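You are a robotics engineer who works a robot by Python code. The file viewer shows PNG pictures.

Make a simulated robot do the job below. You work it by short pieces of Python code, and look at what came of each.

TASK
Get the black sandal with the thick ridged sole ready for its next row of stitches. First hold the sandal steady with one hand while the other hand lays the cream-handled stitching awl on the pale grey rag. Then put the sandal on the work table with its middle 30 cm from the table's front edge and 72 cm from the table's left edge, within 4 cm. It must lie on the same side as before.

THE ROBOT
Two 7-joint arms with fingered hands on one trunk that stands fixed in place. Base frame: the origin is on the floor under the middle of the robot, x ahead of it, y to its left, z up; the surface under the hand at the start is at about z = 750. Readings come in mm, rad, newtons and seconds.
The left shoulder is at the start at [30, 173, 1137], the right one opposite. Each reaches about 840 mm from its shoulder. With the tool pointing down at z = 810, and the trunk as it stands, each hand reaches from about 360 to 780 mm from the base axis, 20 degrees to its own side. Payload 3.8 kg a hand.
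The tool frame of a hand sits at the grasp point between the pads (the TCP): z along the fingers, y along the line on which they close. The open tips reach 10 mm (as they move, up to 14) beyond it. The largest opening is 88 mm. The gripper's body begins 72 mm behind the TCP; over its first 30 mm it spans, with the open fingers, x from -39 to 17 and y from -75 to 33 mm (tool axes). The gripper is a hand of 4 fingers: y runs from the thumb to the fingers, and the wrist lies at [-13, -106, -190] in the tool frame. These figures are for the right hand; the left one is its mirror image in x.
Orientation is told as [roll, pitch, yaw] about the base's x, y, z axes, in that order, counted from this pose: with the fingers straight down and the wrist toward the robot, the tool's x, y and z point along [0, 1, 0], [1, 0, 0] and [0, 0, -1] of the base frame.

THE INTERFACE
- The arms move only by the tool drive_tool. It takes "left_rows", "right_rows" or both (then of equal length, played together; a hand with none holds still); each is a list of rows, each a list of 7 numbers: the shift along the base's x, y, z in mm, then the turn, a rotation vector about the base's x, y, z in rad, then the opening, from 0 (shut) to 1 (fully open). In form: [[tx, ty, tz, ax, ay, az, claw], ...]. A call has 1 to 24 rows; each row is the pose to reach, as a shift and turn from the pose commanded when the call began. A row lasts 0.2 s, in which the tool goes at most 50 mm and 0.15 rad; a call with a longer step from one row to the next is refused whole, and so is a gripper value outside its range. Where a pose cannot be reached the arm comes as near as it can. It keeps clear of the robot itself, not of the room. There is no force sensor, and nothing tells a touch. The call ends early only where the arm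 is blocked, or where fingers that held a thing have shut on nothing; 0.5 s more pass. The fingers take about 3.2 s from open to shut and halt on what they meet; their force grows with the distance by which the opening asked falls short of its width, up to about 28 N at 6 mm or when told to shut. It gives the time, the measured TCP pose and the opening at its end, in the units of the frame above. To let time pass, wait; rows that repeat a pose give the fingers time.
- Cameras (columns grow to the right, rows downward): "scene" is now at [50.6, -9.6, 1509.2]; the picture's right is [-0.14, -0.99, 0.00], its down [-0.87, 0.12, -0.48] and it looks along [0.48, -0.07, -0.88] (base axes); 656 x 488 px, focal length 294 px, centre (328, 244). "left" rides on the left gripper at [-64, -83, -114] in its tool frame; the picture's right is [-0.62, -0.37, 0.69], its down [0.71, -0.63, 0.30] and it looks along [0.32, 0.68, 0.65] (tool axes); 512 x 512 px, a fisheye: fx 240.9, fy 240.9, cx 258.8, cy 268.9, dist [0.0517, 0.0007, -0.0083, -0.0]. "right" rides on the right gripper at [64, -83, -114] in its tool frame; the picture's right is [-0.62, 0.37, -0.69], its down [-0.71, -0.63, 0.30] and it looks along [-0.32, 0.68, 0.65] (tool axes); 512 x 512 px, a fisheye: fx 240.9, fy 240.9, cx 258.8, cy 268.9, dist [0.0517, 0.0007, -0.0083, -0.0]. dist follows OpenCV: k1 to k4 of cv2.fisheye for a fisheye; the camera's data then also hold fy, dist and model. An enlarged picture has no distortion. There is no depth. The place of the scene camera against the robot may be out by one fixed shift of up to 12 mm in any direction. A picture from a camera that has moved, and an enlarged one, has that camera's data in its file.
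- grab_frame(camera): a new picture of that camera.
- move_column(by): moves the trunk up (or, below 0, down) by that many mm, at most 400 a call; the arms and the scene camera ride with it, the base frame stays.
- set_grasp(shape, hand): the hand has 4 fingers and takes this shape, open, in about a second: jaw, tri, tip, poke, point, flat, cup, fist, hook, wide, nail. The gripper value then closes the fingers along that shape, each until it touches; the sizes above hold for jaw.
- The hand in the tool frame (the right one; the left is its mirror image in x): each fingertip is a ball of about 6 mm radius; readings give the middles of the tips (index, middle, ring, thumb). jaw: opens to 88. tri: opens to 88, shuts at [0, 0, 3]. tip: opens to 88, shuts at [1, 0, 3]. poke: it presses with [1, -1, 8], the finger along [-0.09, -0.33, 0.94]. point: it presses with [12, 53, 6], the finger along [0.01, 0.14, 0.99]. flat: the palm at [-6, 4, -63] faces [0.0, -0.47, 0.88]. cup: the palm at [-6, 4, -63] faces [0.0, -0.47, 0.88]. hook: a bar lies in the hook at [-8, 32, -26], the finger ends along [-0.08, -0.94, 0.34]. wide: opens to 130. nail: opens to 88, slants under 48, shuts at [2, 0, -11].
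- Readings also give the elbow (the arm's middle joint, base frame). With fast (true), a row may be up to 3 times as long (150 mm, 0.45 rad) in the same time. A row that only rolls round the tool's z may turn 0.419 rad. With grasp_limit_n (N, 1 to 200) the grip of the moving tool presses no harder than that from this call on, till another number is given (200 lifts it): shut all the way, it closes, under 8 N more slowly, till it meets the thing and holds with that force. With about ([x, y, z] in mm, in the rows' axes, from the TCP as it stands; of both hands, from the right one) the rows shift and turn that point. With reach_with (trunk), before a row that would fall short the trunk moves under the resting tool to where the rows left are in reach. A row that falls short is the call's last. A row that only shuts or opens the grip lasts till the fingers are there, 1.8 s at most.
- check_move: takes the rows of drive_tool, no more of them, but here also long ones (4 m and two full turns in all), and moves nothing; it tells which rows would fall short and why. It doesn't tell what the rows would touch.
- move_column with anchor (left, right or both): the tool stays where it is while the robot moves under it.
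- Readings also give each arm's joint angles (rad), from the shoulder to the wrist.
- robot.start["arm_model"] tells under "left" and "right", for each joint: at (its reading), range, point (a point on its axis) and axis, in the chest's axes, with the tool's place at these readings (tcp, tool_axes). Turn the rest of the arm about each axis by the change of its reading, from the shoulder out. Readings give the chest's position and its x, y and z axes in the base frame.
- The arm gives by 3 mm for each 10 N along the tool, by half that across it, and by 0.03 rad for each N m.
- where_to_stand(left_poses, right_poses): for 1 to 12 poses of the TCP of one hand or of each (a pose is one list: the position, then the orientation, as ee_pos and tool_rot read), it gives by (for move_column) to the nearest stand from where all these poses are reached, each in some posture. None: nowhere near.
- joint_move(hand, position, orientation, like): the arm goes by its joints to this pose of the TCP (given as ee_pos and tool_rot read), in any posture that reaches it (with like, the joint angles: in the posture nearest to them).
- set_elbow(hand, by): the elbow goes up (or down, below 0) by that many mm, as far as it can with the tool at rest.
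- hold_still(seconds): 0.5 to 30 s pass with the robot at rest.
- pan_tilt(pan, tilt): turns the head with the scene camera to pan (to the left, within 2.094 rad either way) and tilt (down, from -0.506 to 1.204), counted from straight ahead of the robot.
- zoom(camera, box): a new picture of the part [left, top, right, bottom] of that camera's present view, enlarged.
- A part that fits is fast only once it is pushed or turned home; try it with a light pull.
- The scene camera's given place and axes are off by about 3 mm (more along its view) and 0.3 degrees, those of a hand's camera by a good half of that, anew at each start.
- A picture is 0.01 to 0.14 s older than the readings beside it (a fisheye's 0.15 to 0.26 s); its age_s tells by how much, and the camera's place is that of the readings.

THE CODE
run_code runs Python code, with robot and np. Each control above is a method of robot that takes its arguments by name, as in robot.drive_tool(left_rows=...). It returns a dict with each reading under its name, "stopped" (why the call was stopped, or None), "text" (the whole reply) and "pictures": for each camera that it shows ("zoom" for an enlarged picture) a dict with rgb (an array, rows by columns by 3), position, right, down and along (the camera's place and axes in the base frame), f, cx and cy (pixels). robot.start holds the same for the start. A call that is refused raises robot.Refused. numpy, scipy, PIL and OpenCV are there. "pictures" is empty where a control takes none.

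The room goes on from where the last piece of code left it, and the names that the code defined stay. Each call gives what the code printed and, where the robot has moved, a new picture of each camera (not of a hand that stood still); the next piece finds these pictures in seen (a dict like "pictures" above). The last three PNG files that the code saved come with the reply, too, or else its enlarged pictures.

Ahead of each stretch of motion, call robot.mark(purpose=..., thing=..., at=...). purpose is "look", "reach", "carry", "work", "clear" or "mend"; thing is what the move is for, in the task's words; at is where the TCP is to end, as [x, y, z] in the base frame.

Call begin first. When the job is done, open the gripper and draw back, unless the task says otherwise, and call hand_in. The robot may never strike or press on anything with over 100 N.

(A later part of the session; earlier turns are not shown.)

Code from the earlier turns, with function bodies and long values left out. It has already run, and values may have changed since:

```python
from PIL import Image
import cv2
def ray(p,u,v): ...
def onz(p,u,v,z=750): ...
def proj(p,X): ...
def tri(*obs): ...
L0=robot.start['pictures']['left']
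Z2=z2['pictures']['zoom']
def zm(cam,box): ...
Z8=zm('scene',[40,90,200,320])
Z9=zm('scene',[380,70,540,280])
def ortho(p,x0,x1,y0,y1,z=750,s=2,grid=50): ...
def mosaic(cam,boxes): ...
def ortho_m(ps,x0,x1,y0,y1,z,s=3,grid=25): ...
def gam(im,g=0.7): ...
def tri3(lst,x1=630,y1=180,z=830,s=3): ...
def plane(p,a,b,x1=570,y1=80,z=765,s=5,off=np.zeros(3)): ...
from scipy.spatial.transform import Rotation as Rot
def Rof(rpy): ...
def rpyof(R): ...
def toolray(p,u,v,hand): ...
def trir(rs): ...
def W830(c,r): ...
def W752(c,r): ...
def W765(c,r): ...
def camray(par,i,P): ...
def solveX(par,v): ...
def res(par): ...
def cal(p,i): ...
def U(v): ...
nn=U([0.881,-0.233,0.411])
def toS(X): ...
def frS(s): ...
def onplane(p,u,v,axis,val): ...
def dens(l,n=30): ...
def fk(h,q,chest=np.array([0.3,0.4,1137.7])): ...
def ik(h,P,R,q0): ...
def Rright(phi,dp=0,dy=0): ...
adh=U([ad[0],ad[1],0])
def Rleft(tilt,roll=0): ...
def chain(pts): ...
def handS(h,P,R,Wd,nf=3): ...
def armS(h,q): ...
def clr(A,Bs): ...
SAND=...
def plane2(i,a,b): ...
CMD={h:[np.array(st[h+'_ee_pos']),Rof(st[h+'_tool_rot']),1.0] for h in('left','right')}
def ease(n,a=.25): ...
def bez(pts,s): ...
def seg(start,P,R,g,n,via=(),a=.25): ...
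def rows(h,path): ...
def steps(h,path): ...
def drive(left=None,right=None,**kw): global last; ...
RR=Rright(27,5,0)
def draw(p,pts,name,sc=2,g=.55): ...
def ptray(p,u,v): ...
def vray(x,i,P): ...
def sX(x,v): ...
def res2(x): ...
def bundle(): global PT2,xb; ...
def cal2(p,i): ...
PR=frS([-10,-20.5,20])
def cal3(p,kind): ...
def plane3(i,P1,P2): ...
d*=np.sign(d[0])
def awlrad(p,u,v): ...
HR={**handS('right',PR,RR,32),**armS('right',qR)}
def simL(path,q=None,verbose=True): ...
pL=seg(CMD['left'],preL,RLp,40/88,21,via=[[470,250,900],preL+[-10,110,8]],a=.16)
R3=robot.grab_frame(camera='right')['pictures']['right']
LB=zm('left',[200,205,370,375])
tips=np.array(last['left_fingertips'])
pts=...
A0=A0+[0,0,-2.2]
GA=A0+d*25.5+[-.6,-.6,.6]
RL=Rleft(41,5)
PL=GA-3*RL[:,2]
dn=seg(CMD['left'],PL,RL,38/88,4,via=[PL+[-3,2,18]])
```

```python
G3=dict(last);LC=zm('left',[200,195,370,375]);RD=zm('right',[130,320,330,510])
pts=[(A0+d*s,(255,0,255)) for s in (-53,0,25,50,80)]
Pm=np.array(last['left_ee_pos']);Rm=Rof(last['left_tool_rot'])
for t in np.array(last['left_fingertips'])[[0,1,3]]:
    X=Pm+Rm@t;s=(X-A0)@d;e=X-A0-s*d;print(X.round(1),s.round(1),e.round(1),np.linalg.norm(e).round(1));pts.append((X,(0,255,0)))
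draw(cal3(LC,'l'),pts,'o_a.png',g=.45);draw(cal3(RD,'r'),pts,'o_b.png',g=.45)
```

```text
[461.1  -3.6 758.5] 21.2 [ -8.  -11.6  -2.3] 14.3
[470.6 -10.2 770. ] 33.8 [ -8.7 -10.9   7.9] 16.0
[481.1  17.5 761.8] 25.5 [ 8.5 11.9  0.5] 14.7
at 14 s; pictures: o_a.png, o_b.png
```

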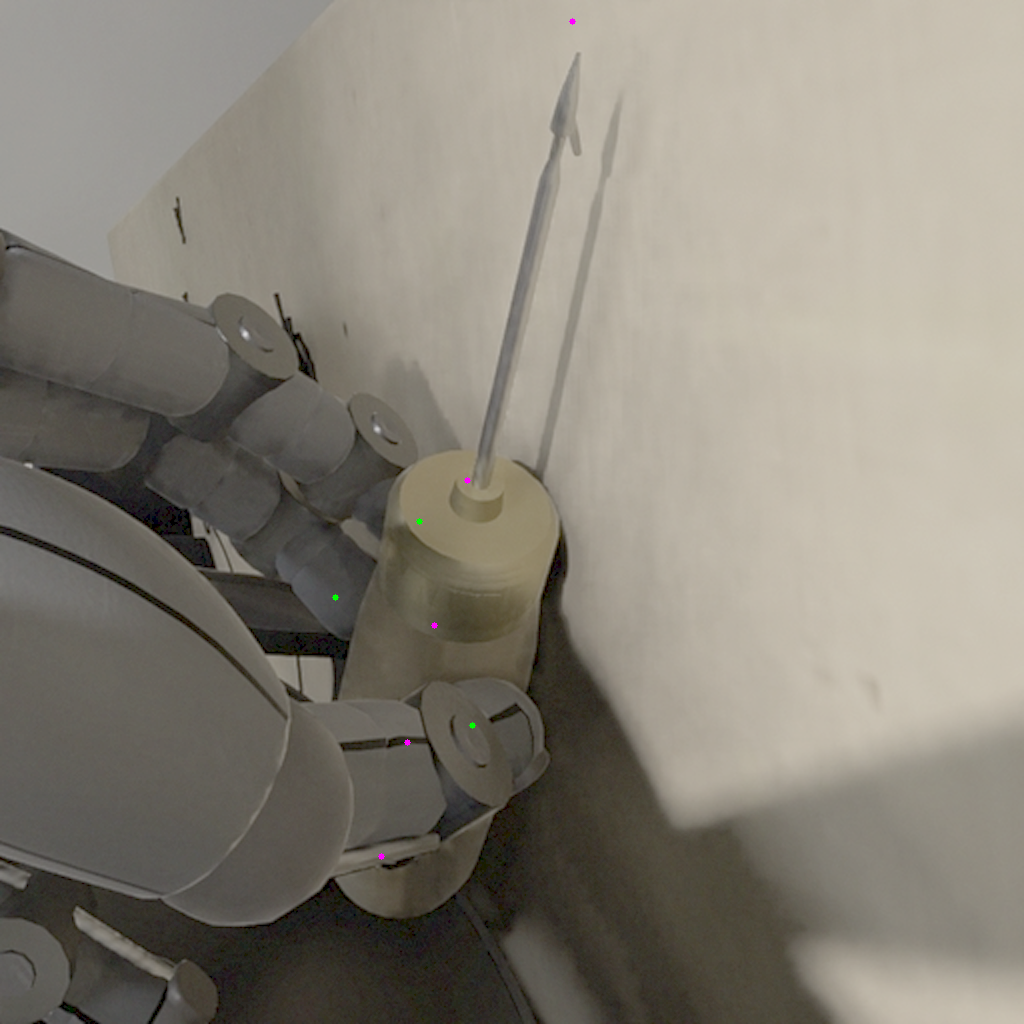

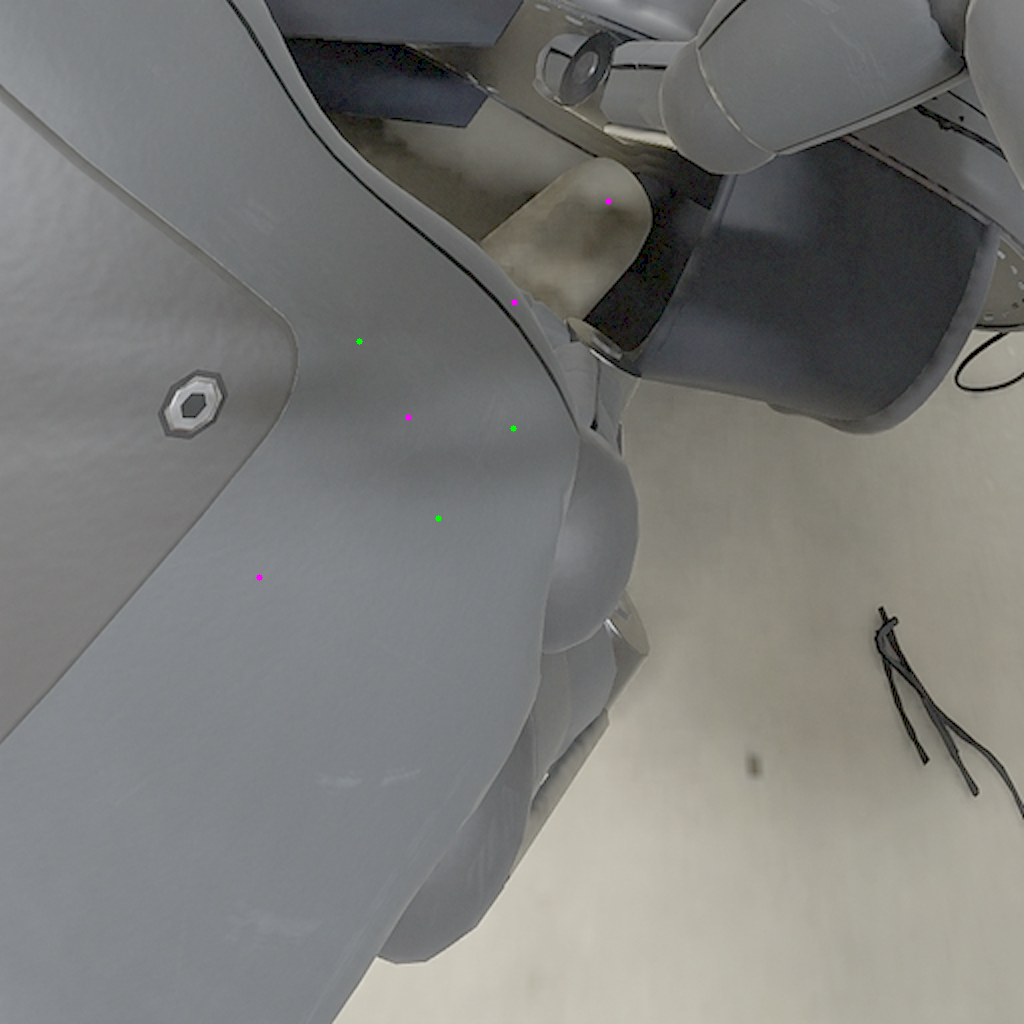

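```python
awlT=Rm.T@(A0+d*1.5-Pm+[0,0,-.7]);dT=Rm.T@d
def awlS(P,R): 
    a=P+R@awlT;e=R@dT
    return {'awl':chain([(*(a-53*e),1),(*(a-2*e),1.5),(*(a+8*e),9),(*(a+44*e),12.3),(*(a+64*e),12.3),(*(a+77*e),11.5)])}
SAND['sole']=np.concatenate([chain([(*frS((-100,-22,w)),18),(*frS((0,-20,w)),19),(*frS((125,-23,w)),23)]) for w in (18,36,54)])
yaw=np.radians(10)
Rz=Rot.from_rotvec([0,0,yaw]).as_matrix();side=Rz@np.array([-adh[1],adh[0],0])
RP=Rot.from_rotvec(side*np.radians(3.5)).as_matrix()@Rz@RL
print('awl dir at the rag',RP@dT)
PP=np.array([600,234,766.5])-RP@(awlT+dT*33)
abv=PP+[-3,2,22]
p1=seg(CMD['left'],PL-d*32+[0,4,11],RL,0,3,a=0);p1[0][0]=PL-d*5+[0,1,4];p1[1][0]=PL-d*16+[0,2,8]
p2=[[bez([p1[-1][0],p1[-1][0]+[-45,55,8],[440,230,850],[570,245,835],abv],s),Rot.from_rotvec(Rot.from_matrix(RP@RL.T).as_rotvec()*np.clip((s-.3)/.65,0,1)).as_matrix()@RL,0] for s in np.cumsum([.8,.9,1,1,1,1,1,1,1,1,1,1,.8,.5])/13]
pc_=p1+p2;print(steps('left',pc_),PP)
simL(pc_+[[PP,RP,.4]])
print([clr(awlS(a[0],a[1]),{**SAND,**HR})[0] for a in pc_])
print(robot.check_move(left_rows=rows('left',pc_+[[PP,RP,0]]))['text'])
```

```text
awl dir at the rag [ 0.901 -0.433  0.036]
(np.float64(29.277574861331093), 0.02188031827494854) [591.013 237.094 770.763]
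[467.  10. 768.] 0.0 (23.8, 'f2', 'thumb') (11.0, 'f2', 'strap') 758.3
[458.  17. 771.] 0.0 (29.6, 'palm', 'cam') (22.9, 'f2', 'strap') 761.2
[445.  29. 772.] 0.0 (29.3, 'palm', 'cam') (40.0, 'f2', 'strap') 762.7
[436.  44. 775.] 0.0 (32.2, 'palm', 'cam') (56.8, 'thumb', 'hstrap') 765.9
[430.  65. 781.] 0.0 (36.4, 'palm', 'cam') (60.1, 'thumb', 'hstrap') 772.0
[429.  91. 790.] 0.0 (43.9, 'palm', 'cam') (62.8, 'thumb', 'hstrap') 780.5
[434. 117. 799.] 0.0 (58.7, 'palm', 'cam') (63.6, 'thumb', 'hstrap') 789.7
[444. 143. 808.] 0.0 (76.9, 'f2', 'cam') (64.4, 'thumb', 'hstrap') 798.6
[458. 168. 816.] 0.0 (92.7, 'f1', 'cam') (65.7, 'f1', 'hstrap') 806.3
[476. 189. 821.] 0.0 (110.5, 'f1', 'cam') (66.6, 'f1', 'hstrap') 812.0
[496. 207. 824.] 0.0 (130.0, 'f1', 'cam') (72.4, 'f1', 'hstrap') 815.3
[517. 221. 825.] 0.0 (149.7, 'f1', 'cam') (69.8, 'f1', 'sole') 815.7
[539. 231. 822.] 0.0 (168.3, 'f1', 'cam') (68.2, 'f1', 'sole') 813.0
[558. 237. 816.] 0.0 (185.1, 'f1', 'cam') (66.1, 'f1', 'sole') 807.3
[575. 240. 808.] 0.0 (199.1, 'f1', 'cam') (61.8, 'f1', 'sole') 798.7
[584. 240. 799.] 0.0 (199.8, 'f1', 'thumb') (56.9, 'f1', 'sole') 789.9
[588. 239. 793.] 0.0 (199.3, 'f1', 'thumb') (54.3, 'f1', 'sole') 783.6
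[591. 237. 771.] 0.0 (195.9, 'f1', 'thumb') (49.2, 'f1', 'sole') 761.1
[ 0.51  1.43  0.05  0.76 -2.55 -1.19  0.1 ]
[(3.1, 'awl', 'strap'), (7.7, 'awl', 'strap'), (11.9, 'awl', 'strap'), (25.9, 'awl', 'strap'), (30.8, 'awl', 'hstrap'), (21.8, 'awl', 'hstrap'), (15.6, 'awl', 'hstrap'), (15.7, 'awl', 'hstrap'), (19.8, 'awl', 'hstrap'), (28.7, 'awl', 'sole'), (31.2, 'awl', 'sole'), (39.8, 'awl', 'sole'), (51.3, 'awl', 'sole'), (63.1, 'awl', 'sole'), (72.6, 'awl', 'sole'), (77.1, 'awl', 'sole'), (77.8, 'awl', 'sole')]
every row is in reach
left fingertips at the last pose, as now bent (base frame): [[582.0, 228.0, 766.0], [594.0, 222.0, 776.0], [584.0, 253.0, 824.0], [599.0, 251.0, 769.0]]
at 14 s; pictures: scene
```

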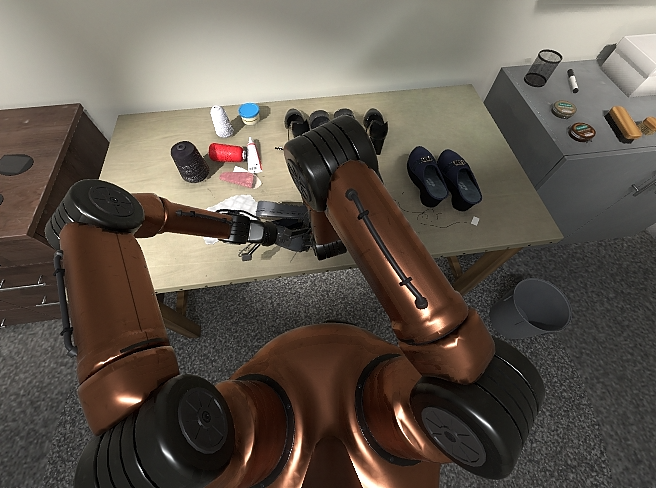

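```python
abv=PP+[-3,2,16]
p2=[[bez([p1[-1][0],p1[-1][0]+[-48,55,8],[425,238,845],[572,245,828],abv],s),Rot.from_rotvec(Rot.from_matrix(RP@RL.T).as_rotvec()*np.clip((s-.3)/.65,0,1)).as_matrix()@RL,0] for s in np.cumsum([.8,.9,1,1,1,1,1,1,1,1,1,1,.8,.5])/13]
robot.mark(purpose='carry',thing='cream-handled stitching awl',at=[float(v) for v in PP])
drive(left=p1+p2)
LD=zm('left',[200,195,370,375]);SD=zm('scene',[175,175,275,255])
Pm=np.array(last['left_ee_pos']);Rm=Rof(last['left_tool_rot'])
pts=[(Pm+Rm@(awlT+dT*s),(255,0,255)) for s in (-53,0,25,50,80)]
draw(cal3(LD,'l'),pts,'o_a.png',g=.7);draw(cal3(SD,'s'),pts,'o_b.png',g=.8)
```

```text
time: 17.9
left_ee_pos: [588.3, 238.1, 788.0]
left_tool_rot: [0.65, -0.089, -2.023]
left_gripper_width: 15.5
left_shape: tri
left_fingertips: [[-7.7, 11.6, 2.8], [8.7, 13.1, 2.6], [20.5, -3.7, -55.0], [-0.9, -16.0, 1.8]]
left_joint angles: [0.487, 1.358, -0.005, 0.84, -2.489, -1.189, 0.073]
left_elbow: [316.8, 328.6, 1115.9]
right_ee_pos: [534.0, -6.6, 813.3]
right_tool_rot: [0.408, -0.334, -0.263]
right_gripper_width: 26.9
right_shape: jaw
right_fingertips: [[5.1, 20.4, 3.3], [-8.6, 22.2, 3.0], [-22.8, 22.3, 0.3], [0.2, -21.9, 2.1]]
right_joint angles: [-0.548, 1.319, -0.417, 1.962, 0.248, -1.002, 0.532]
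right_elbow: [310.9, -45.5, 1232.9]
left joints allow a turn about the tool's z of: [3.142, -6.283]
trunk travel left (down, up): [-144.0, 446.0]
chest position: [0.7, 1.2, 1136.1]
chest axes: [[1.0, 0.0, -0.0003], [0.0, 1.0, -0.0001], [0.0003, 0.0001, 1.0]]
head pan, tilt: [-0.138, 1.07]
left err [ 0.3 -1.   1.2] [ 0.     0.005 -0.002]
at 18 s; pictures: scene, left, o_a.png, o_b.png
```

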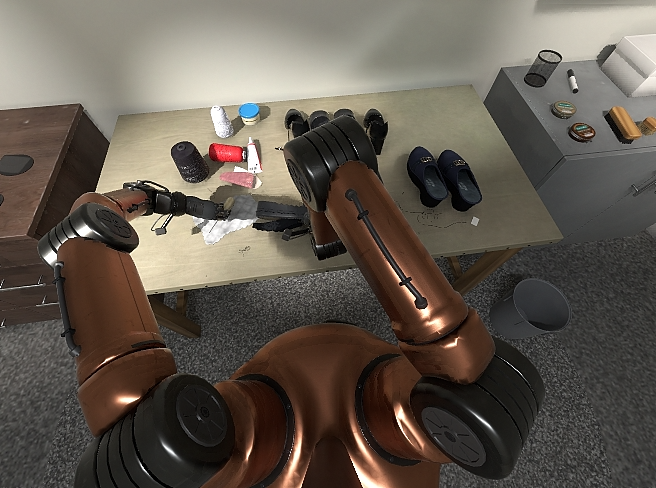

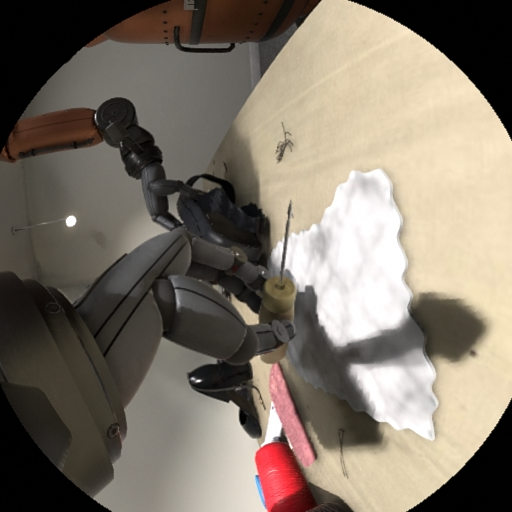

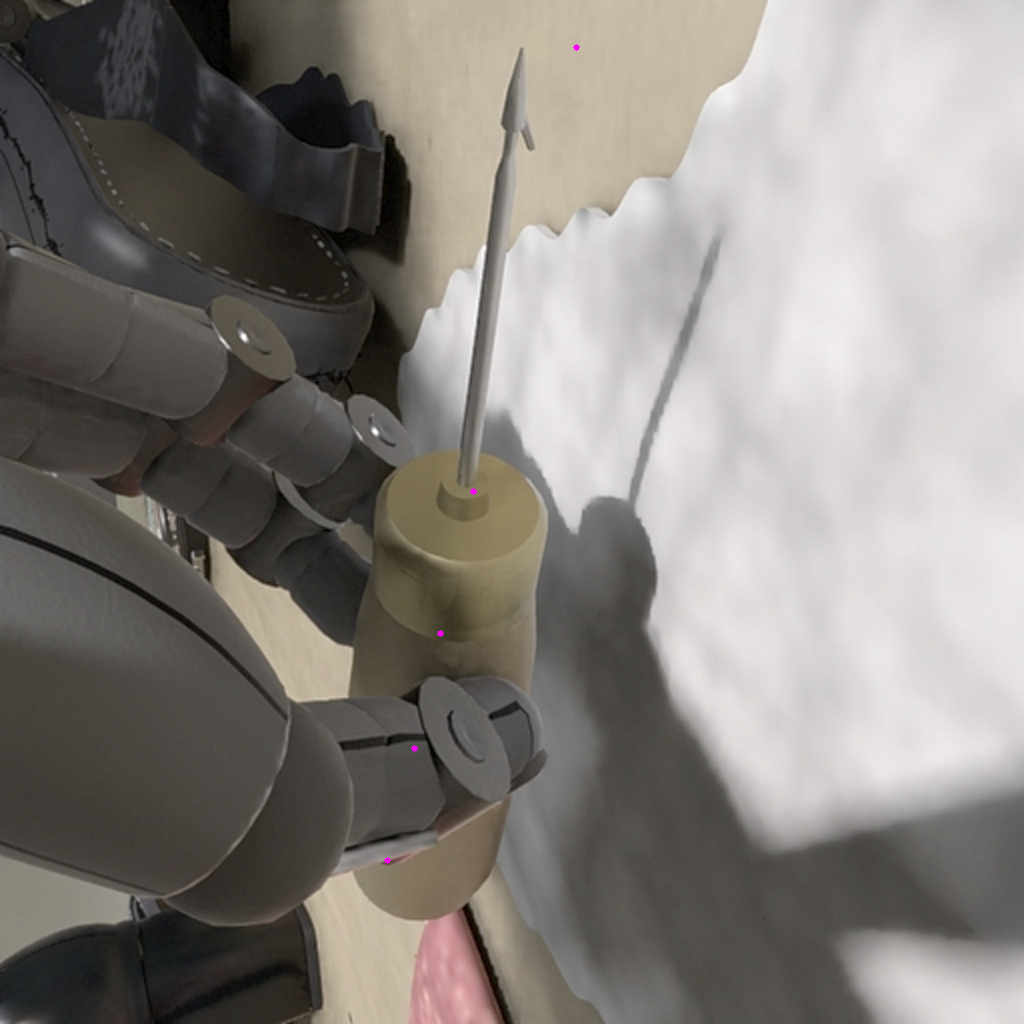

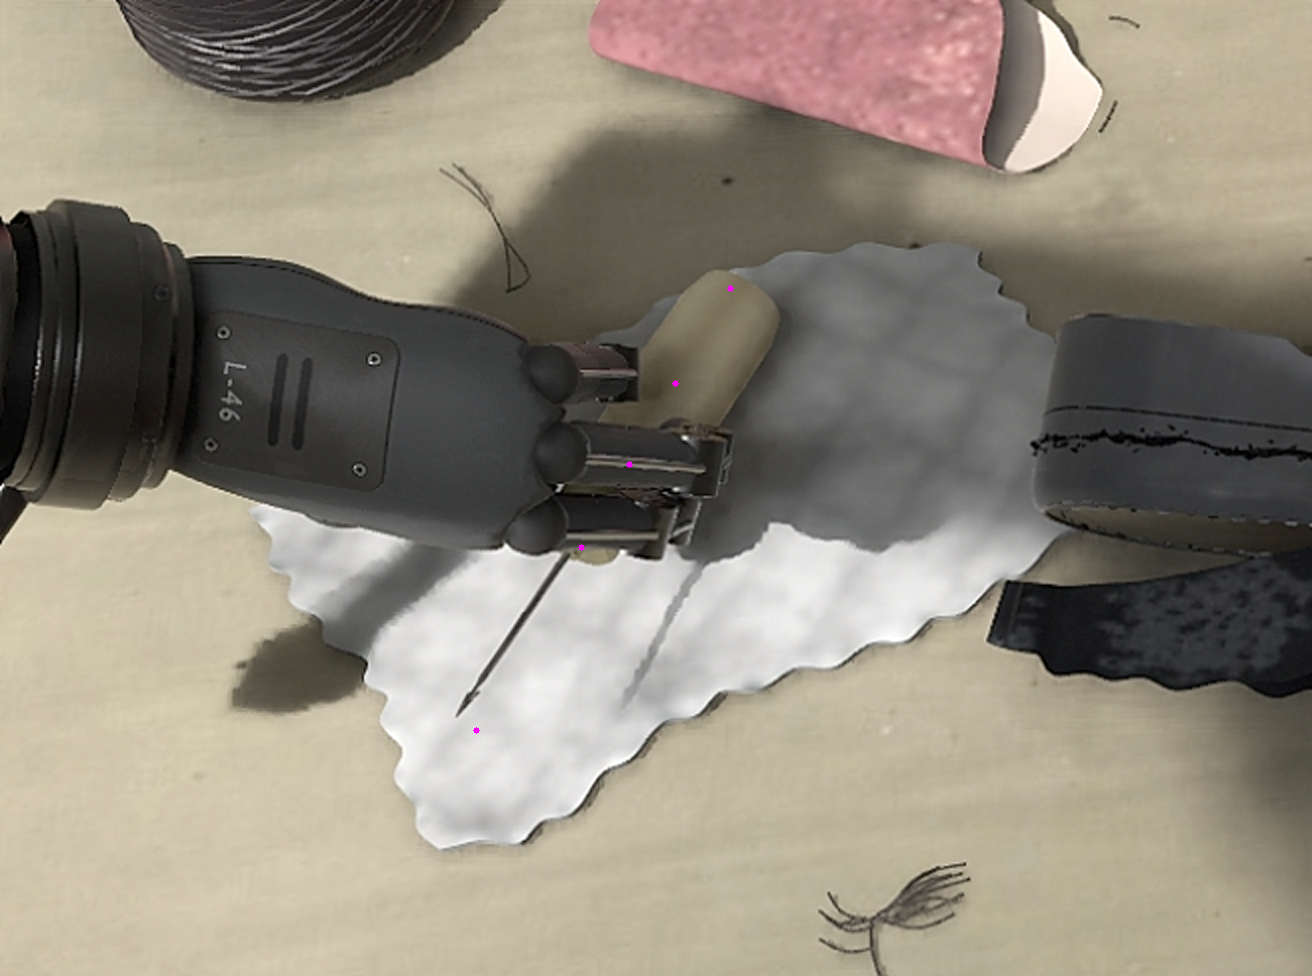

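```python
LDc=cal3(LD,'l');SDc=cal3(SD,'s');L2=cal3(seen['left'],'l')
print('shadow',tri((LDc,360,116),(SDc,312.5,352.5)));tp=tri((LDc,261,23.5),(SDc,228.5,358));print('tip',tp)
print('dot',tri((L2,473,353),(cal3(Z2,'s'),*proj(Z2,W752(41,399)))),'rag1',tri((L2,433,440),(SDc,125,255)))
print('ferrule model',Pm+Rm@awlT, 'butt',tri((LDc,214,425),(SDc,366,155)))
LE=zm('left',[280,160,450,445])
ims=[ortho_m([cal3(Z2,'s')],500,690,150,350,753,s=2.5)]+[ortho_m([L2,cal3(LE,'l')],500,690,150,350,z,s=2.5) for z in (751,754)]
Image.fromarray(gam(np.hstack(ims),2.)).save('o_a.png')
```

```text
shadow (array([541.6, 247.9, 750.6]), [0.1, 0.1])
tip (array([519.9, 274.6, 787.2]), [0.3, 0.3])
dot (array([568.7, 344.2, 748.2]), [0.0, 0.0]) rag1 (array([614.5, 345.1, 749.6]), [0.6, 0.6])
ferrule model [567.559 249.337 782.648] butt (array([638.1, 215.9, 778.7]), [0.3, 0.3])
at 18 s; pictures: o_a.png
```

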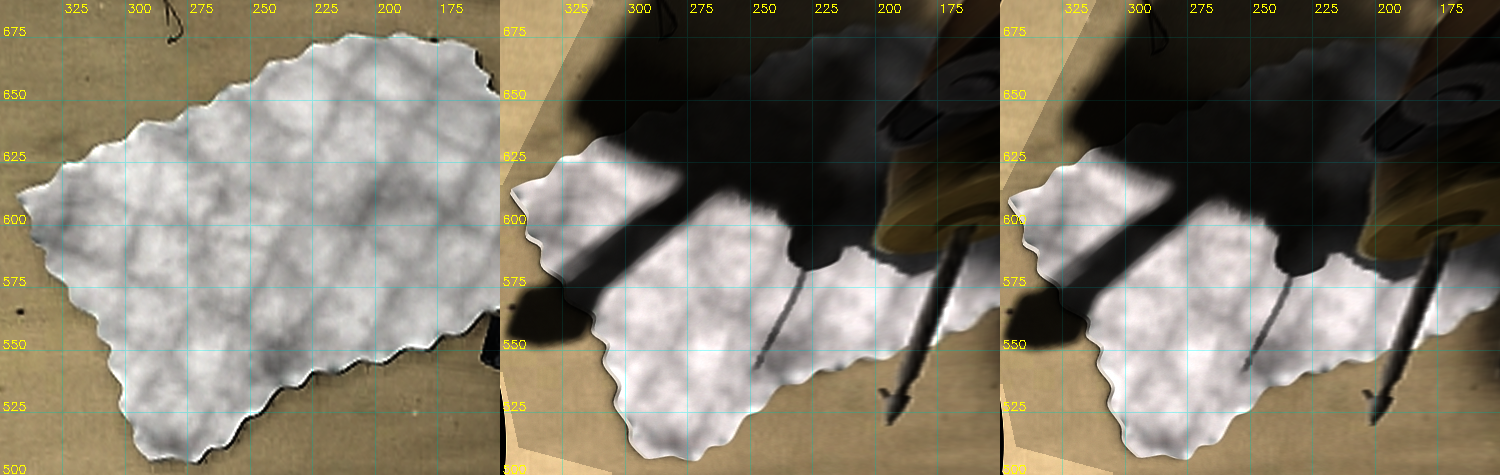

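```python
RP2=Rz@RL;PP=np.array([593,234.5,768.0])
robot.mark(purpose='carry',thing='cream-handled stitching awl',at=[float(v) for v in PP])
drive(left=seg(CMD['left'],PP,RP2,0,4,a=.4))
LD2=zm('left',[200,195,370,375])
robot.mark(purpose='clear',thing='cream-handled stitching awl',at=[560.,290.,880.])
drive(left=[[PP,RP2,42/88]])
LD3=zm('left',[200,195,370,375]);SD3=zm('scene',[175,175,275,255])
```

```text
time: 19.1
left_ee_pos: [595.3, 235.0, 768.5]
left_tool_rot: [0.717, -0.087, -2.023]
left_gripper_width: 15.5
left_shape: tri
left_fingertips: [[-7.7, 11.6, 2.8], [8.7, 13.1, 2.6], [20.5, -3.7, -55.0], [-0.9, -16.0, 1.8]]
left_joint angles: [0.51, 1.429, 0.019, 0.773, -2.464, -1.18, 0.009]
left_elbow: [311.0, 324.0, 1091.6]
right_ee_pos: [534.0, -6.6, 813.2]
right_tool_rot: [0.408, -0.334, -0.263]
right_gripper_width: 26.9
right_shape: jaw
right_fingertips: [[5.1, 20.4, 3.3], [-8.6, 22.2, 3.0], [-22.8, 22.3, 0.3], [0.2, -21.9, 2.1]]
right_joint angles: [-0.546, 1.319, -0.417, 1.962, 0.248, -1.002, 0.532]
right_elbow: [310.9, -45.5, 1232.9]
left joints allow a turn about the tool's z of: [3.142, -6.283]
trunk travel left (down, up): [-144.0, 446.0]
chest position: [0.7, 1.2, 1136.1]
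chest axes: [[1.0, 0.0, -0.0003], [0.0, 1.0, -0.0001], [0.0003, 0.0001, 1.0]]
head pan, tilt: [-0.138, 1.07]
left err [2.3 0.5 0.5] [-0.001 -0.001  0.004]
time: 20.4
left_ee_pos: [595.2, 234.9, 768.6]
left_tool_rot: [0.717, -0.087, -2.023]
left_gripper_width: 41.6
left_shape: tri
left_fingertips: [[-6.5, 26.7, 2.8], [8.0, 27.2, 2.6], [21.1, -6.3, -46.8], [0.0, -27.4, 2.5]]
left_joint angles: [0.51, 1.429, 0.019, 0.775, -2.464, -1.18, 0.009]
left_elbow: [311.0, 324.0, 1091.6]
right_ee_pos: [534.0, -6.6, 813.2]
right_tool_rot: [0.409, -0.335, -0.263]
right_gripper_width: 26.9
right_shape: jaw
right_fingertips: [[5.1, 20.4, 3.3], [-8.6, 22.2, 3.0], [-22.8, 22.3, 0.3], [0.2, -21.9, 2.1]]
right_joint angles: [-0.546, 1.319, -0.417, 1.962, 0.248, -1.002, 0.532]
right_elbow: [310.9, -45.5, 1232.9]
left joints allow a turn about the tool's z of: [3.142, -6.283]
trunk travel left (down, up): [-144.0, 446.0]
chest position: [0.6, 1.3, 1136.1]
chest axes: [[1.0, 0.0, -0.0003], [0.0, 1.0, -0.0001], [0.0003, 0.0001, 1.0]]
head pan, tilt: [-0.138, 1.07]
left err [2.2 0.4 0.6] [-0.001 -0.001  0.004]
at 20 s; pictures: scene, left, 056_zoom.png, 058_zoom.png, 059_zoom.png
```

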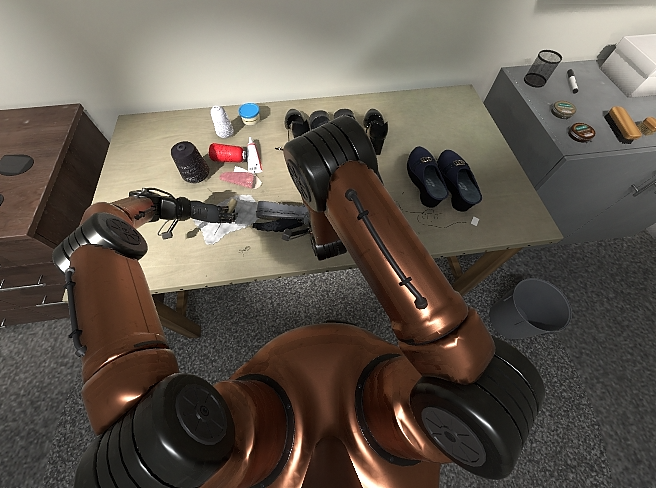

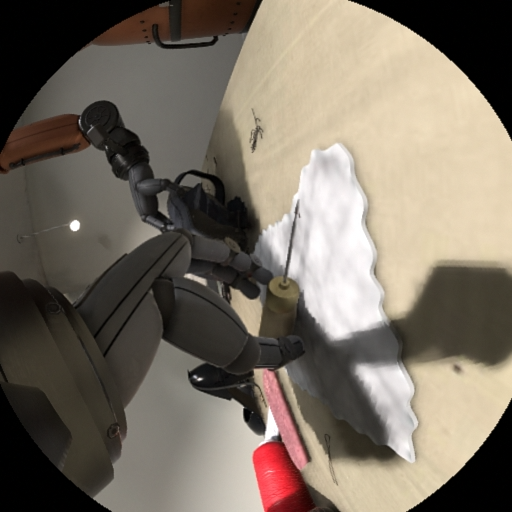

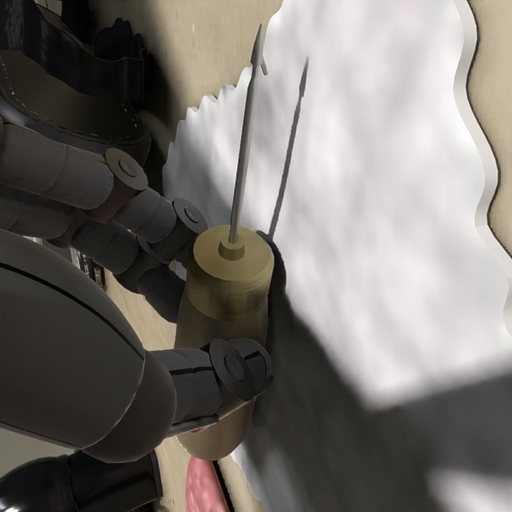

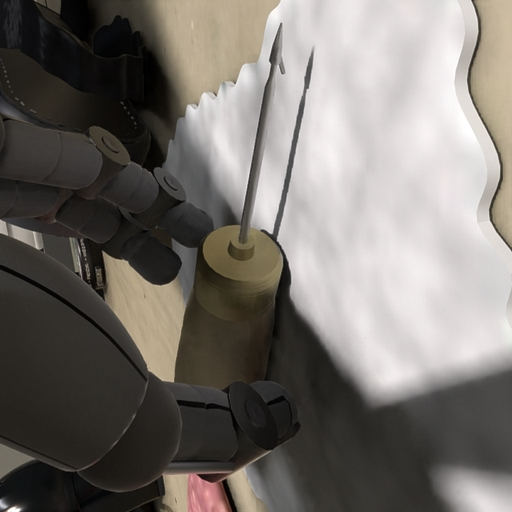

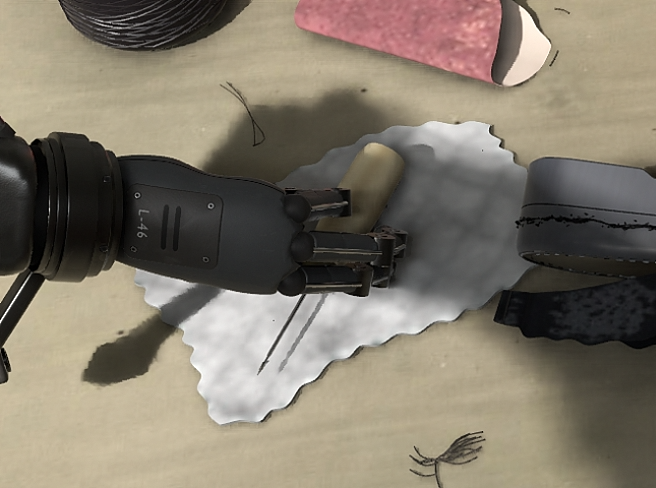

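```python
PE=np.array([540,300,900.])
robot.mark(purpose='clear',thing='cream-handled stitching awl',at=[float(v) for v in PE])
p=seg(CMD['left'],PE,RP2,1.0,9,via=[PP+[-8,6,80]]);print(steps('left',p))
drive(left=p)
SE=zm('scene',[175,175,275,255]);SF2=zm('scene',[170,95,430,295])
# table edges and the sandal's middle, with the calibrated camera
for nm,p_,u,v in (('FL',Z8,133,447),('BL',Z8,251,53),('l',Z8,212,180),('f',Z8,655,381),('f',Z9,2,459),('f',Z9,395,410)): print(nm,onz(cal2(p_,0),u,v,750).round(1))
print('FL by left cam',onz(cal2(L0,2),275,485,750))
```

```text
(np.float64(24.84579821362861), 0.0)
time: 22.6
left_ee_pos: [542.6, 302.2, 899.4]
left_tool_rot: [0.717, -0.087, -2.023]
left_gripper_width: 82.4
left_shape: tri
left_fingertips: [[-7.6, 46.6, 2.8], [7.2, 50.0, 3.6], [21.1, -6.3, -46.8], [0.1, -50.0, 1.4]]
left_joint angles: [0.562, 0.969, -0.03, 1.223, -2.449, -1.239, -0.054]
left_elbow: [272.9, 369.9, 1228.6]
right_ee_pos: [534.2, -6.4, 813.2]
right_tool_rot: [0.409, -0.335, -0.263]
right_gripper_width: 28.4
right_shape: jaw
right_fingertips: [[5.1, 20.4, 3.3], [-10.1, 22.2, 2.7], [-23.5, 20.7, 0.2], [0.2, -21.9, 2.1]]
right_joint angles: [-0.546, 1.321, -0.417, 1.96, 0.248, -1.004, 0.532]
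right_elbow: [310.9, -45.5, 1232.9]
left joints allow a turn about the tool's z of: [3.142, -6.283]
trunk travel left (down, up): [-144.0, 446.0]
chest position: [0.7, 1.3, 1136.1]
chest axes: [[1.0, 0.0, -0.0003], [0.0, 1.0, -0.0002], [0.0003, 0.0002, 1.0]]
head pan, tilt: [-0.138, 1.07]
left err [ 2.6  2.2 -0.6] [-0.001 -0.001  0.004]
FL [386.4 662.9 750. ]
BL [1135.8  666.1  750. ]
l [829.7 666.3 750. ]
f [387.1   3.4 750. ]
f [389.2 -28.  750. ]
f [ 388.9 -528.7  750. ]
FL by left cam [389.888 663.203 750.   ]
at 23 s; pictures: scene, left, 062_zoom.png, 063_zoom.png
```

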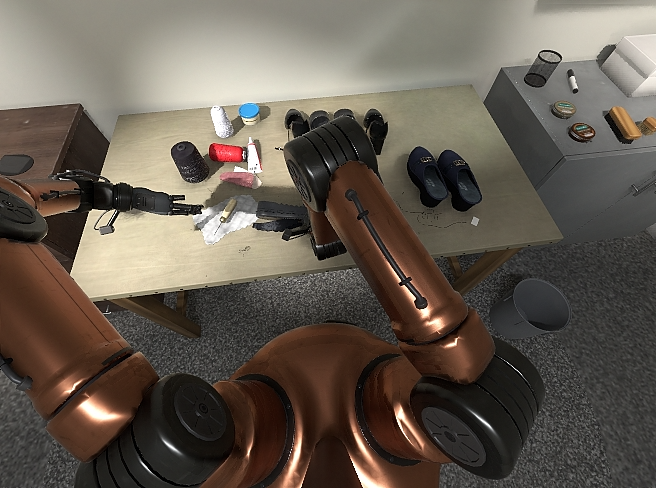

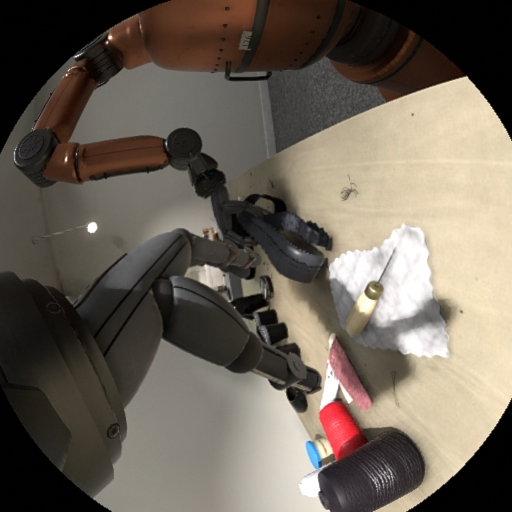

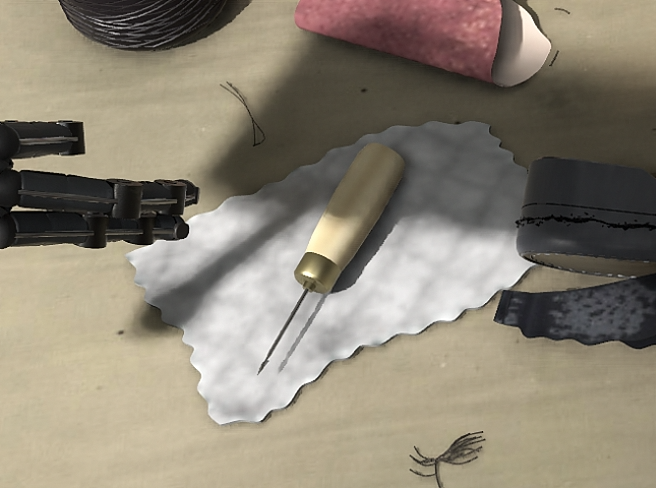

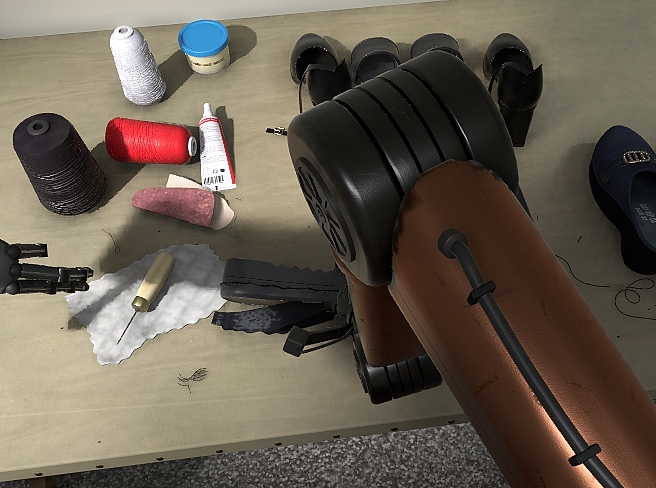

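```python
mid0=frS([13.5,-36,38]);goal=np.array([688.5,-55.]);sh=np.r_[goal-mid0[:2],0];PT_=PR+sh;print(mid0,sh,PT_)
RF0=zm('right',[10,180,290,440])
up=[[PR+[0,0,3],RR,0],[PR+[1,-.5,10],RR,0],[PR+[4,-2,19],RR,0],[PR+[9,-4,26],RR,0]]
print(robot.check_move(right_rows=rows('right',up+[[PT_+[0,0,30],RR,0],[PT_,RR,0]]))['text'])
robot.mark(purpose='carry',thing='black sandal with the thick ridged sole',at=[float(v) for v in PT_])
drive(right=up,grasp_limit_n=28)
RF1=zm('right',[10,180,290,440]);LF1=zm('left',[200,170,350,320])
Image.fromarray(gam(np.hstack([RF0['rgb'],RF1['rgb'],LF1['rgb']]),.6)).save('o_a.png')
```

```text
[534.565  16.161 789.805] [153.935 -71.161   0.   ] [688.716 -78.06  813.991]
every row is in reach
right fingertips at the last pose, as now bent (base frame): [[709.0, -78.0, 820.0], [708.0, -92.0, 815.0], [705.0, -105.0, 813.0], [669.0, -72.0, 805.0]]
time: 24.0
left_ee_pos: [543.1, 302.2, 899.8]
left_tool_rot: [0.717, -0.087, -2.023]
left_gripper_width: 82.4
left_shape: tri
left_fingertips: [[-7.5, 46.0, 4.1], [7.2, 50.0, 3.6], [21.1, -6.3, -46.8], [0.1, -50.0, 1.4]]
left_joint angles: [0.56, 0.969, -0.03, 1.222, -2.45, -1.243, -0.052]
left_elbow: [272.9, 369.9, 1228.6]
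right_ee_pos: [542.5, -11.0, 840.0]
right_tool_rot: [0.408, -0.333, -0.261]
right_gripper_width: 25.9
right_shape: jaw
right_fingertips: [[4.2, 21.5, 3.1], [-10.1, 21.1, 2.4], [-23.5, 20.7, 0.2], [0.2, -21.9, 2.1]]
right_joint angles: [-0.557, 1.243, -0.431, 1.986, 0.229, -0.951, 0.518]
right_elbow: [307.6, -52.5, 1256.9]
right joints allow a turn about the tool's z of: [5.585, -5.236]
trunk travel left (down, up): [-144.0, 446.0]
chest position: [0.8, 1.3, 1136.1]
chest axes: [[1.0, 0.0, -0.0005], [0.0, 1.0, -0.0002], [0.0005, 0.0002, 1.0]]
head pan, tilt: [-0.138, 1.07]
right err [-1.3 -0.1  0. ] [0.003 0.003 0.004]
at 24 s; pictures: scene, right, o_a.png
```

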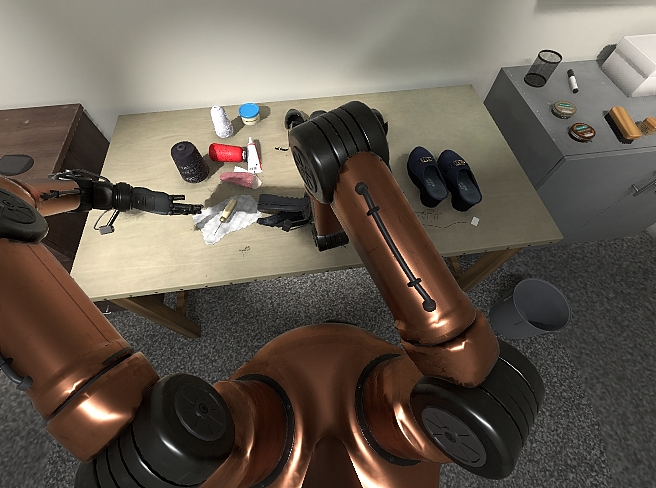

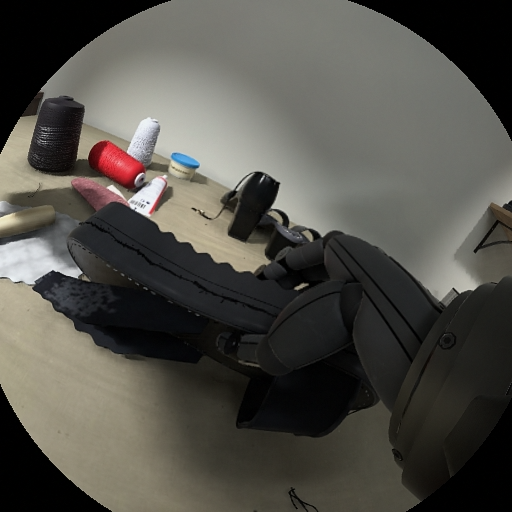

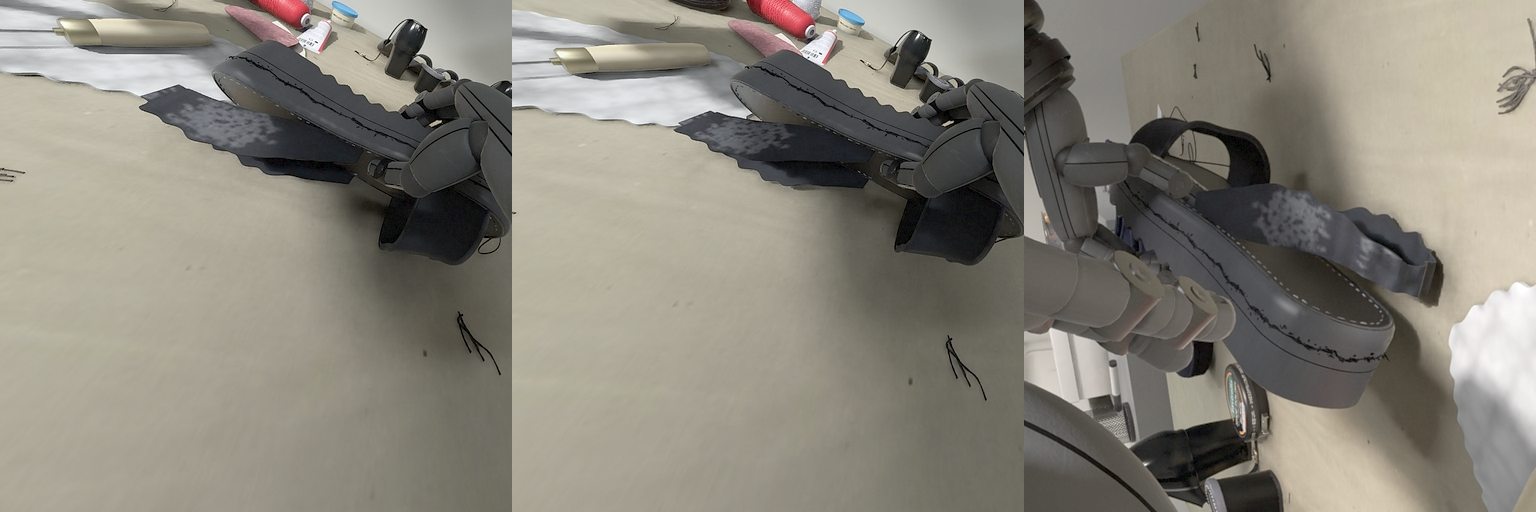

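```python
LF2=zm('left',[270,195,345,290]);RG1=zm('right',[20,190,230,380])
Image.fromarray(gam(cv2.resize(LF2['rgb'],None,fx=2,fy=2,interpolation=cv2.INTER_CUBIC),.5)).save('o_a.png')
Image.fromarray(gam(cv2.resize(np.vstack([RF0['rgb'][20:280,120:],RF1['rgb'][20:280,120:]]),None,fx=3,fy=3,interpolation=cv2.INTER_CUBIC),.5)).save('o_b.png')
```

```text
at 24 s; pictures: o_a.png, o_b.png
```

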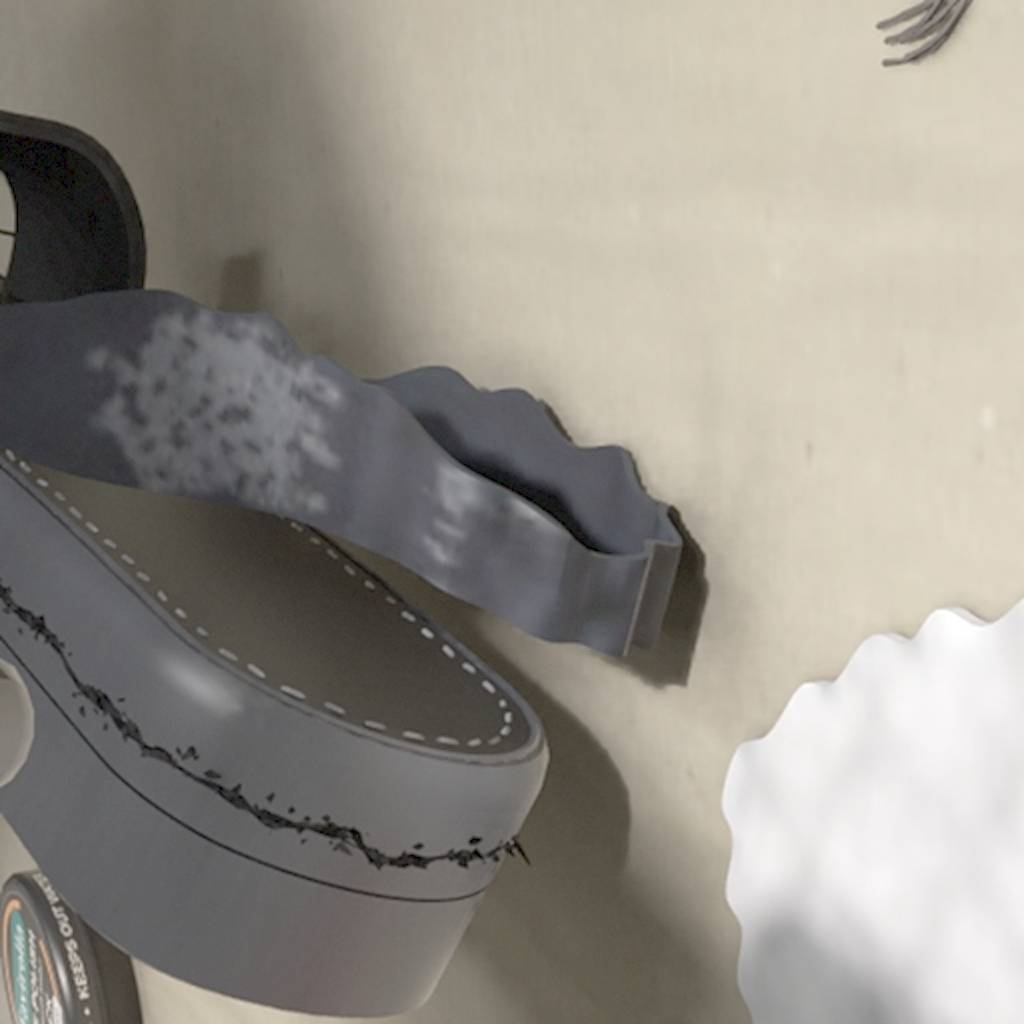

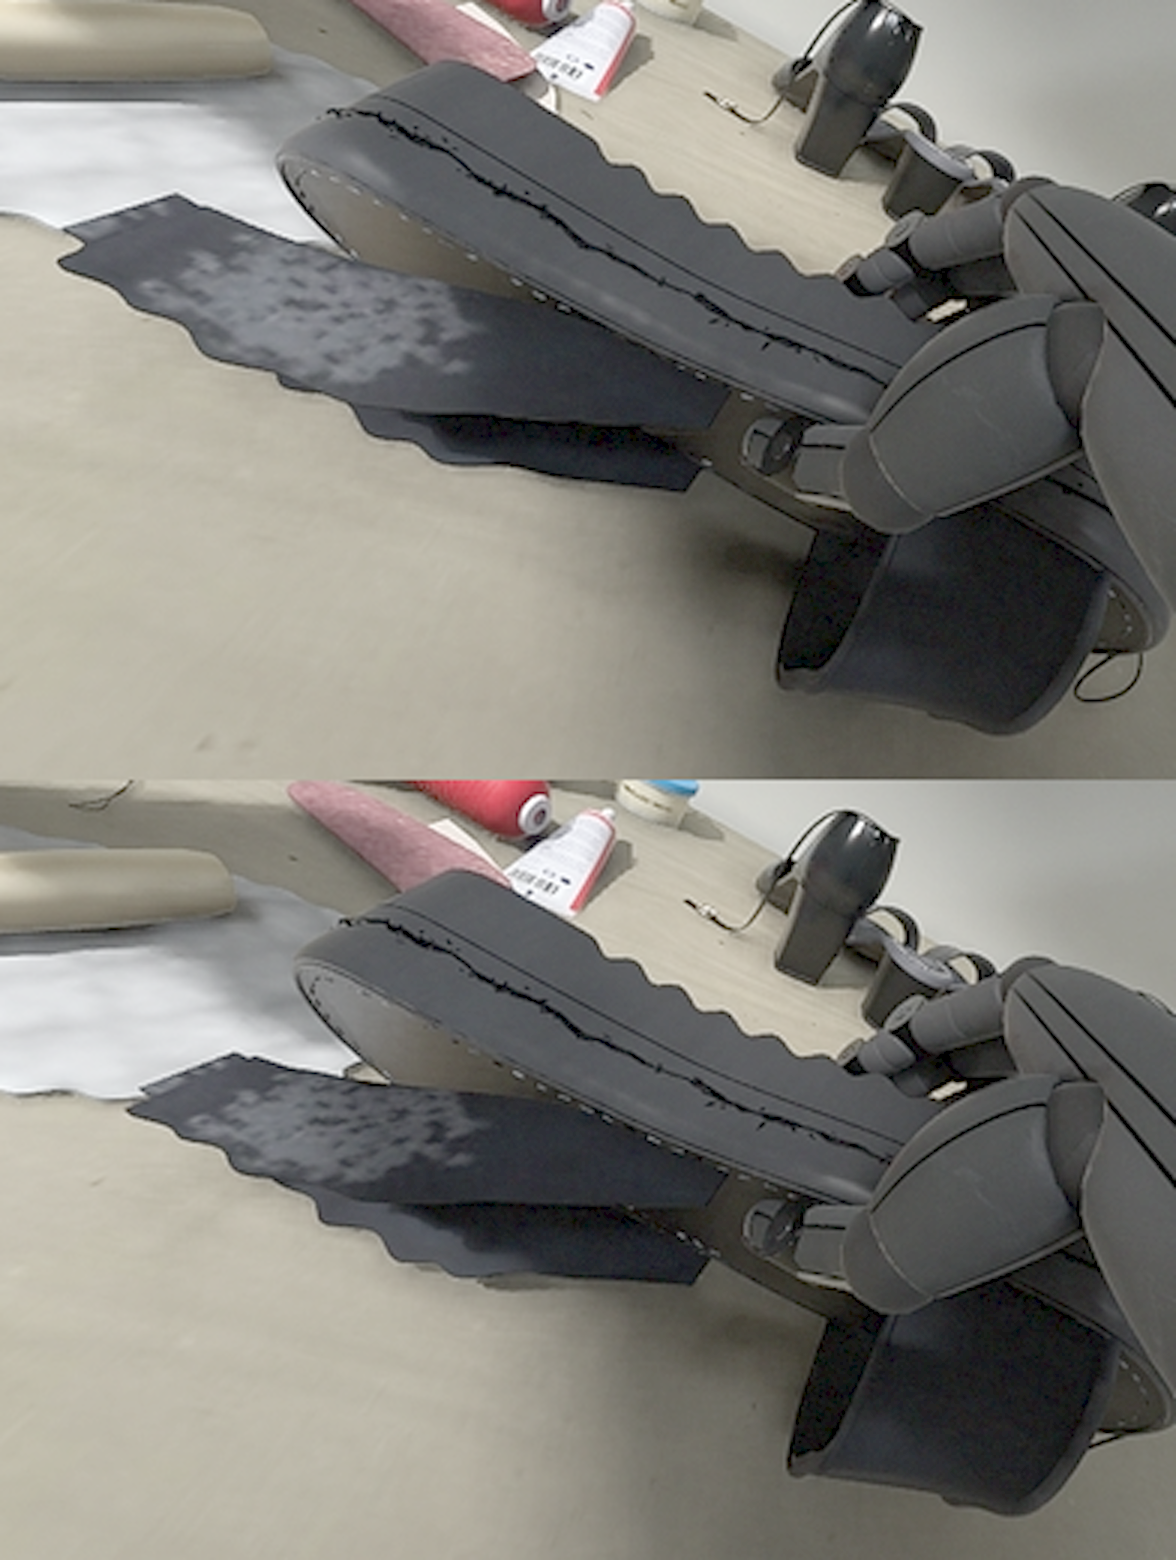

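```python
RR2=Rot.from_rotvec(nn*np.radians(3.5)).as_matrix()@RR
p=seg(CMD['right'],PT_+[0,0,22],RR2,0,12,via=[PR+[18,-40,72],PT_+[-15,3,72]],a=.2);print(steps('right',p),[ (a[0]-PR).round() for a in p])
drive(right=p)
RF2=zm('right',[10,180,290,440]);SG=zm('scene',[250,130,400,240]);LG=zm('left',[215,250,325,360])
Image.fromarray(gam(cv2.resize(np.vstack([RF0['rgb'][20:280,120:],RF2['rgb'][20:280,120:]]),None,fx=2,fy=2,interpolation=cv2.INTER_CUBIC),.5)).save('o_a.png')
Image.fromarray(SG['rgb']).save('o_b.png');Image.fromarray(gam(cv2.resize(LG['rgb'],None,fx=2,fy=2),.5)).save('o_c.png')
```

```text
(np.float64(21.810789765202266), 0.006319295567565799) [array([10., -6., 29.]), array([ 14., -13.,  37.]), array([ 25., -24.,  47.]), array([ 40., -33.,  54.]), array([ 59., -42.,  59.]), array([ 79., -50.,  60.]), array([100., -57.,  58.]), array([119., -62.,  53.]), array([135., -67.,  45.]), array([148., -70.,  34.]), array([153., -71.,  25.]), array([154., -71.,  22.])]
time: 27.3
left_ee_pos: [543.1, 302.2, 899.8]
left_tool_rot: [0.717, -0.087, -2.023]
left_gripper_width: 82.4
left_shape: tri
left_fingertips: [[-7.5, 46.0, 4.1], [7.2, 50.0, 3.6], [21.1, -6.3, -46.8], [0.1, -50.0, 1.4]]
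left_joint angles: [0.56, 0.967, -0.03, 1.222, -2.45, -1.243, -0.051]
left_elbow: [272.9, 369.9, 1228.6]
right_ee_pos: [688.3, -78.7, 836.9]
right_tool_rot: [0.464, -0.332, -0.256]
right_gripper_width: 25.9
right_shape: jaw
right_fingertips: [[4.2, 21.5, 3.1], [-10.1, 21.1, 2.4], [-23.5, 20.7, 0.2], [-0.9, -21.8, 2.0]]
right_joint angles: [-0.223, 1.307, -0.412, 1.415, -0.138, -0.599, 0.63]
right_elbow: [344.6, -138.4, 1202.1]
right joints allow a turn about the tool's z of: [1.745, -1.571]
trunk travel left (down, up): [-144.0, 446.0]
chest position: [0.9, 1.2, 1135.6]
chest axes: [[1.0, 0.0, -0.0005], [0.0, 1.0, -0.0001], [0.0005, 0.0001, 1.0]]
head pan, tilt: [-0.138, 1.07]
right err [-0.4 -0.6  0.9] [0.    0.005 0.003]
at 28 s; pictures: scene, right, o_a.png, o_b.png, o_c.png
```

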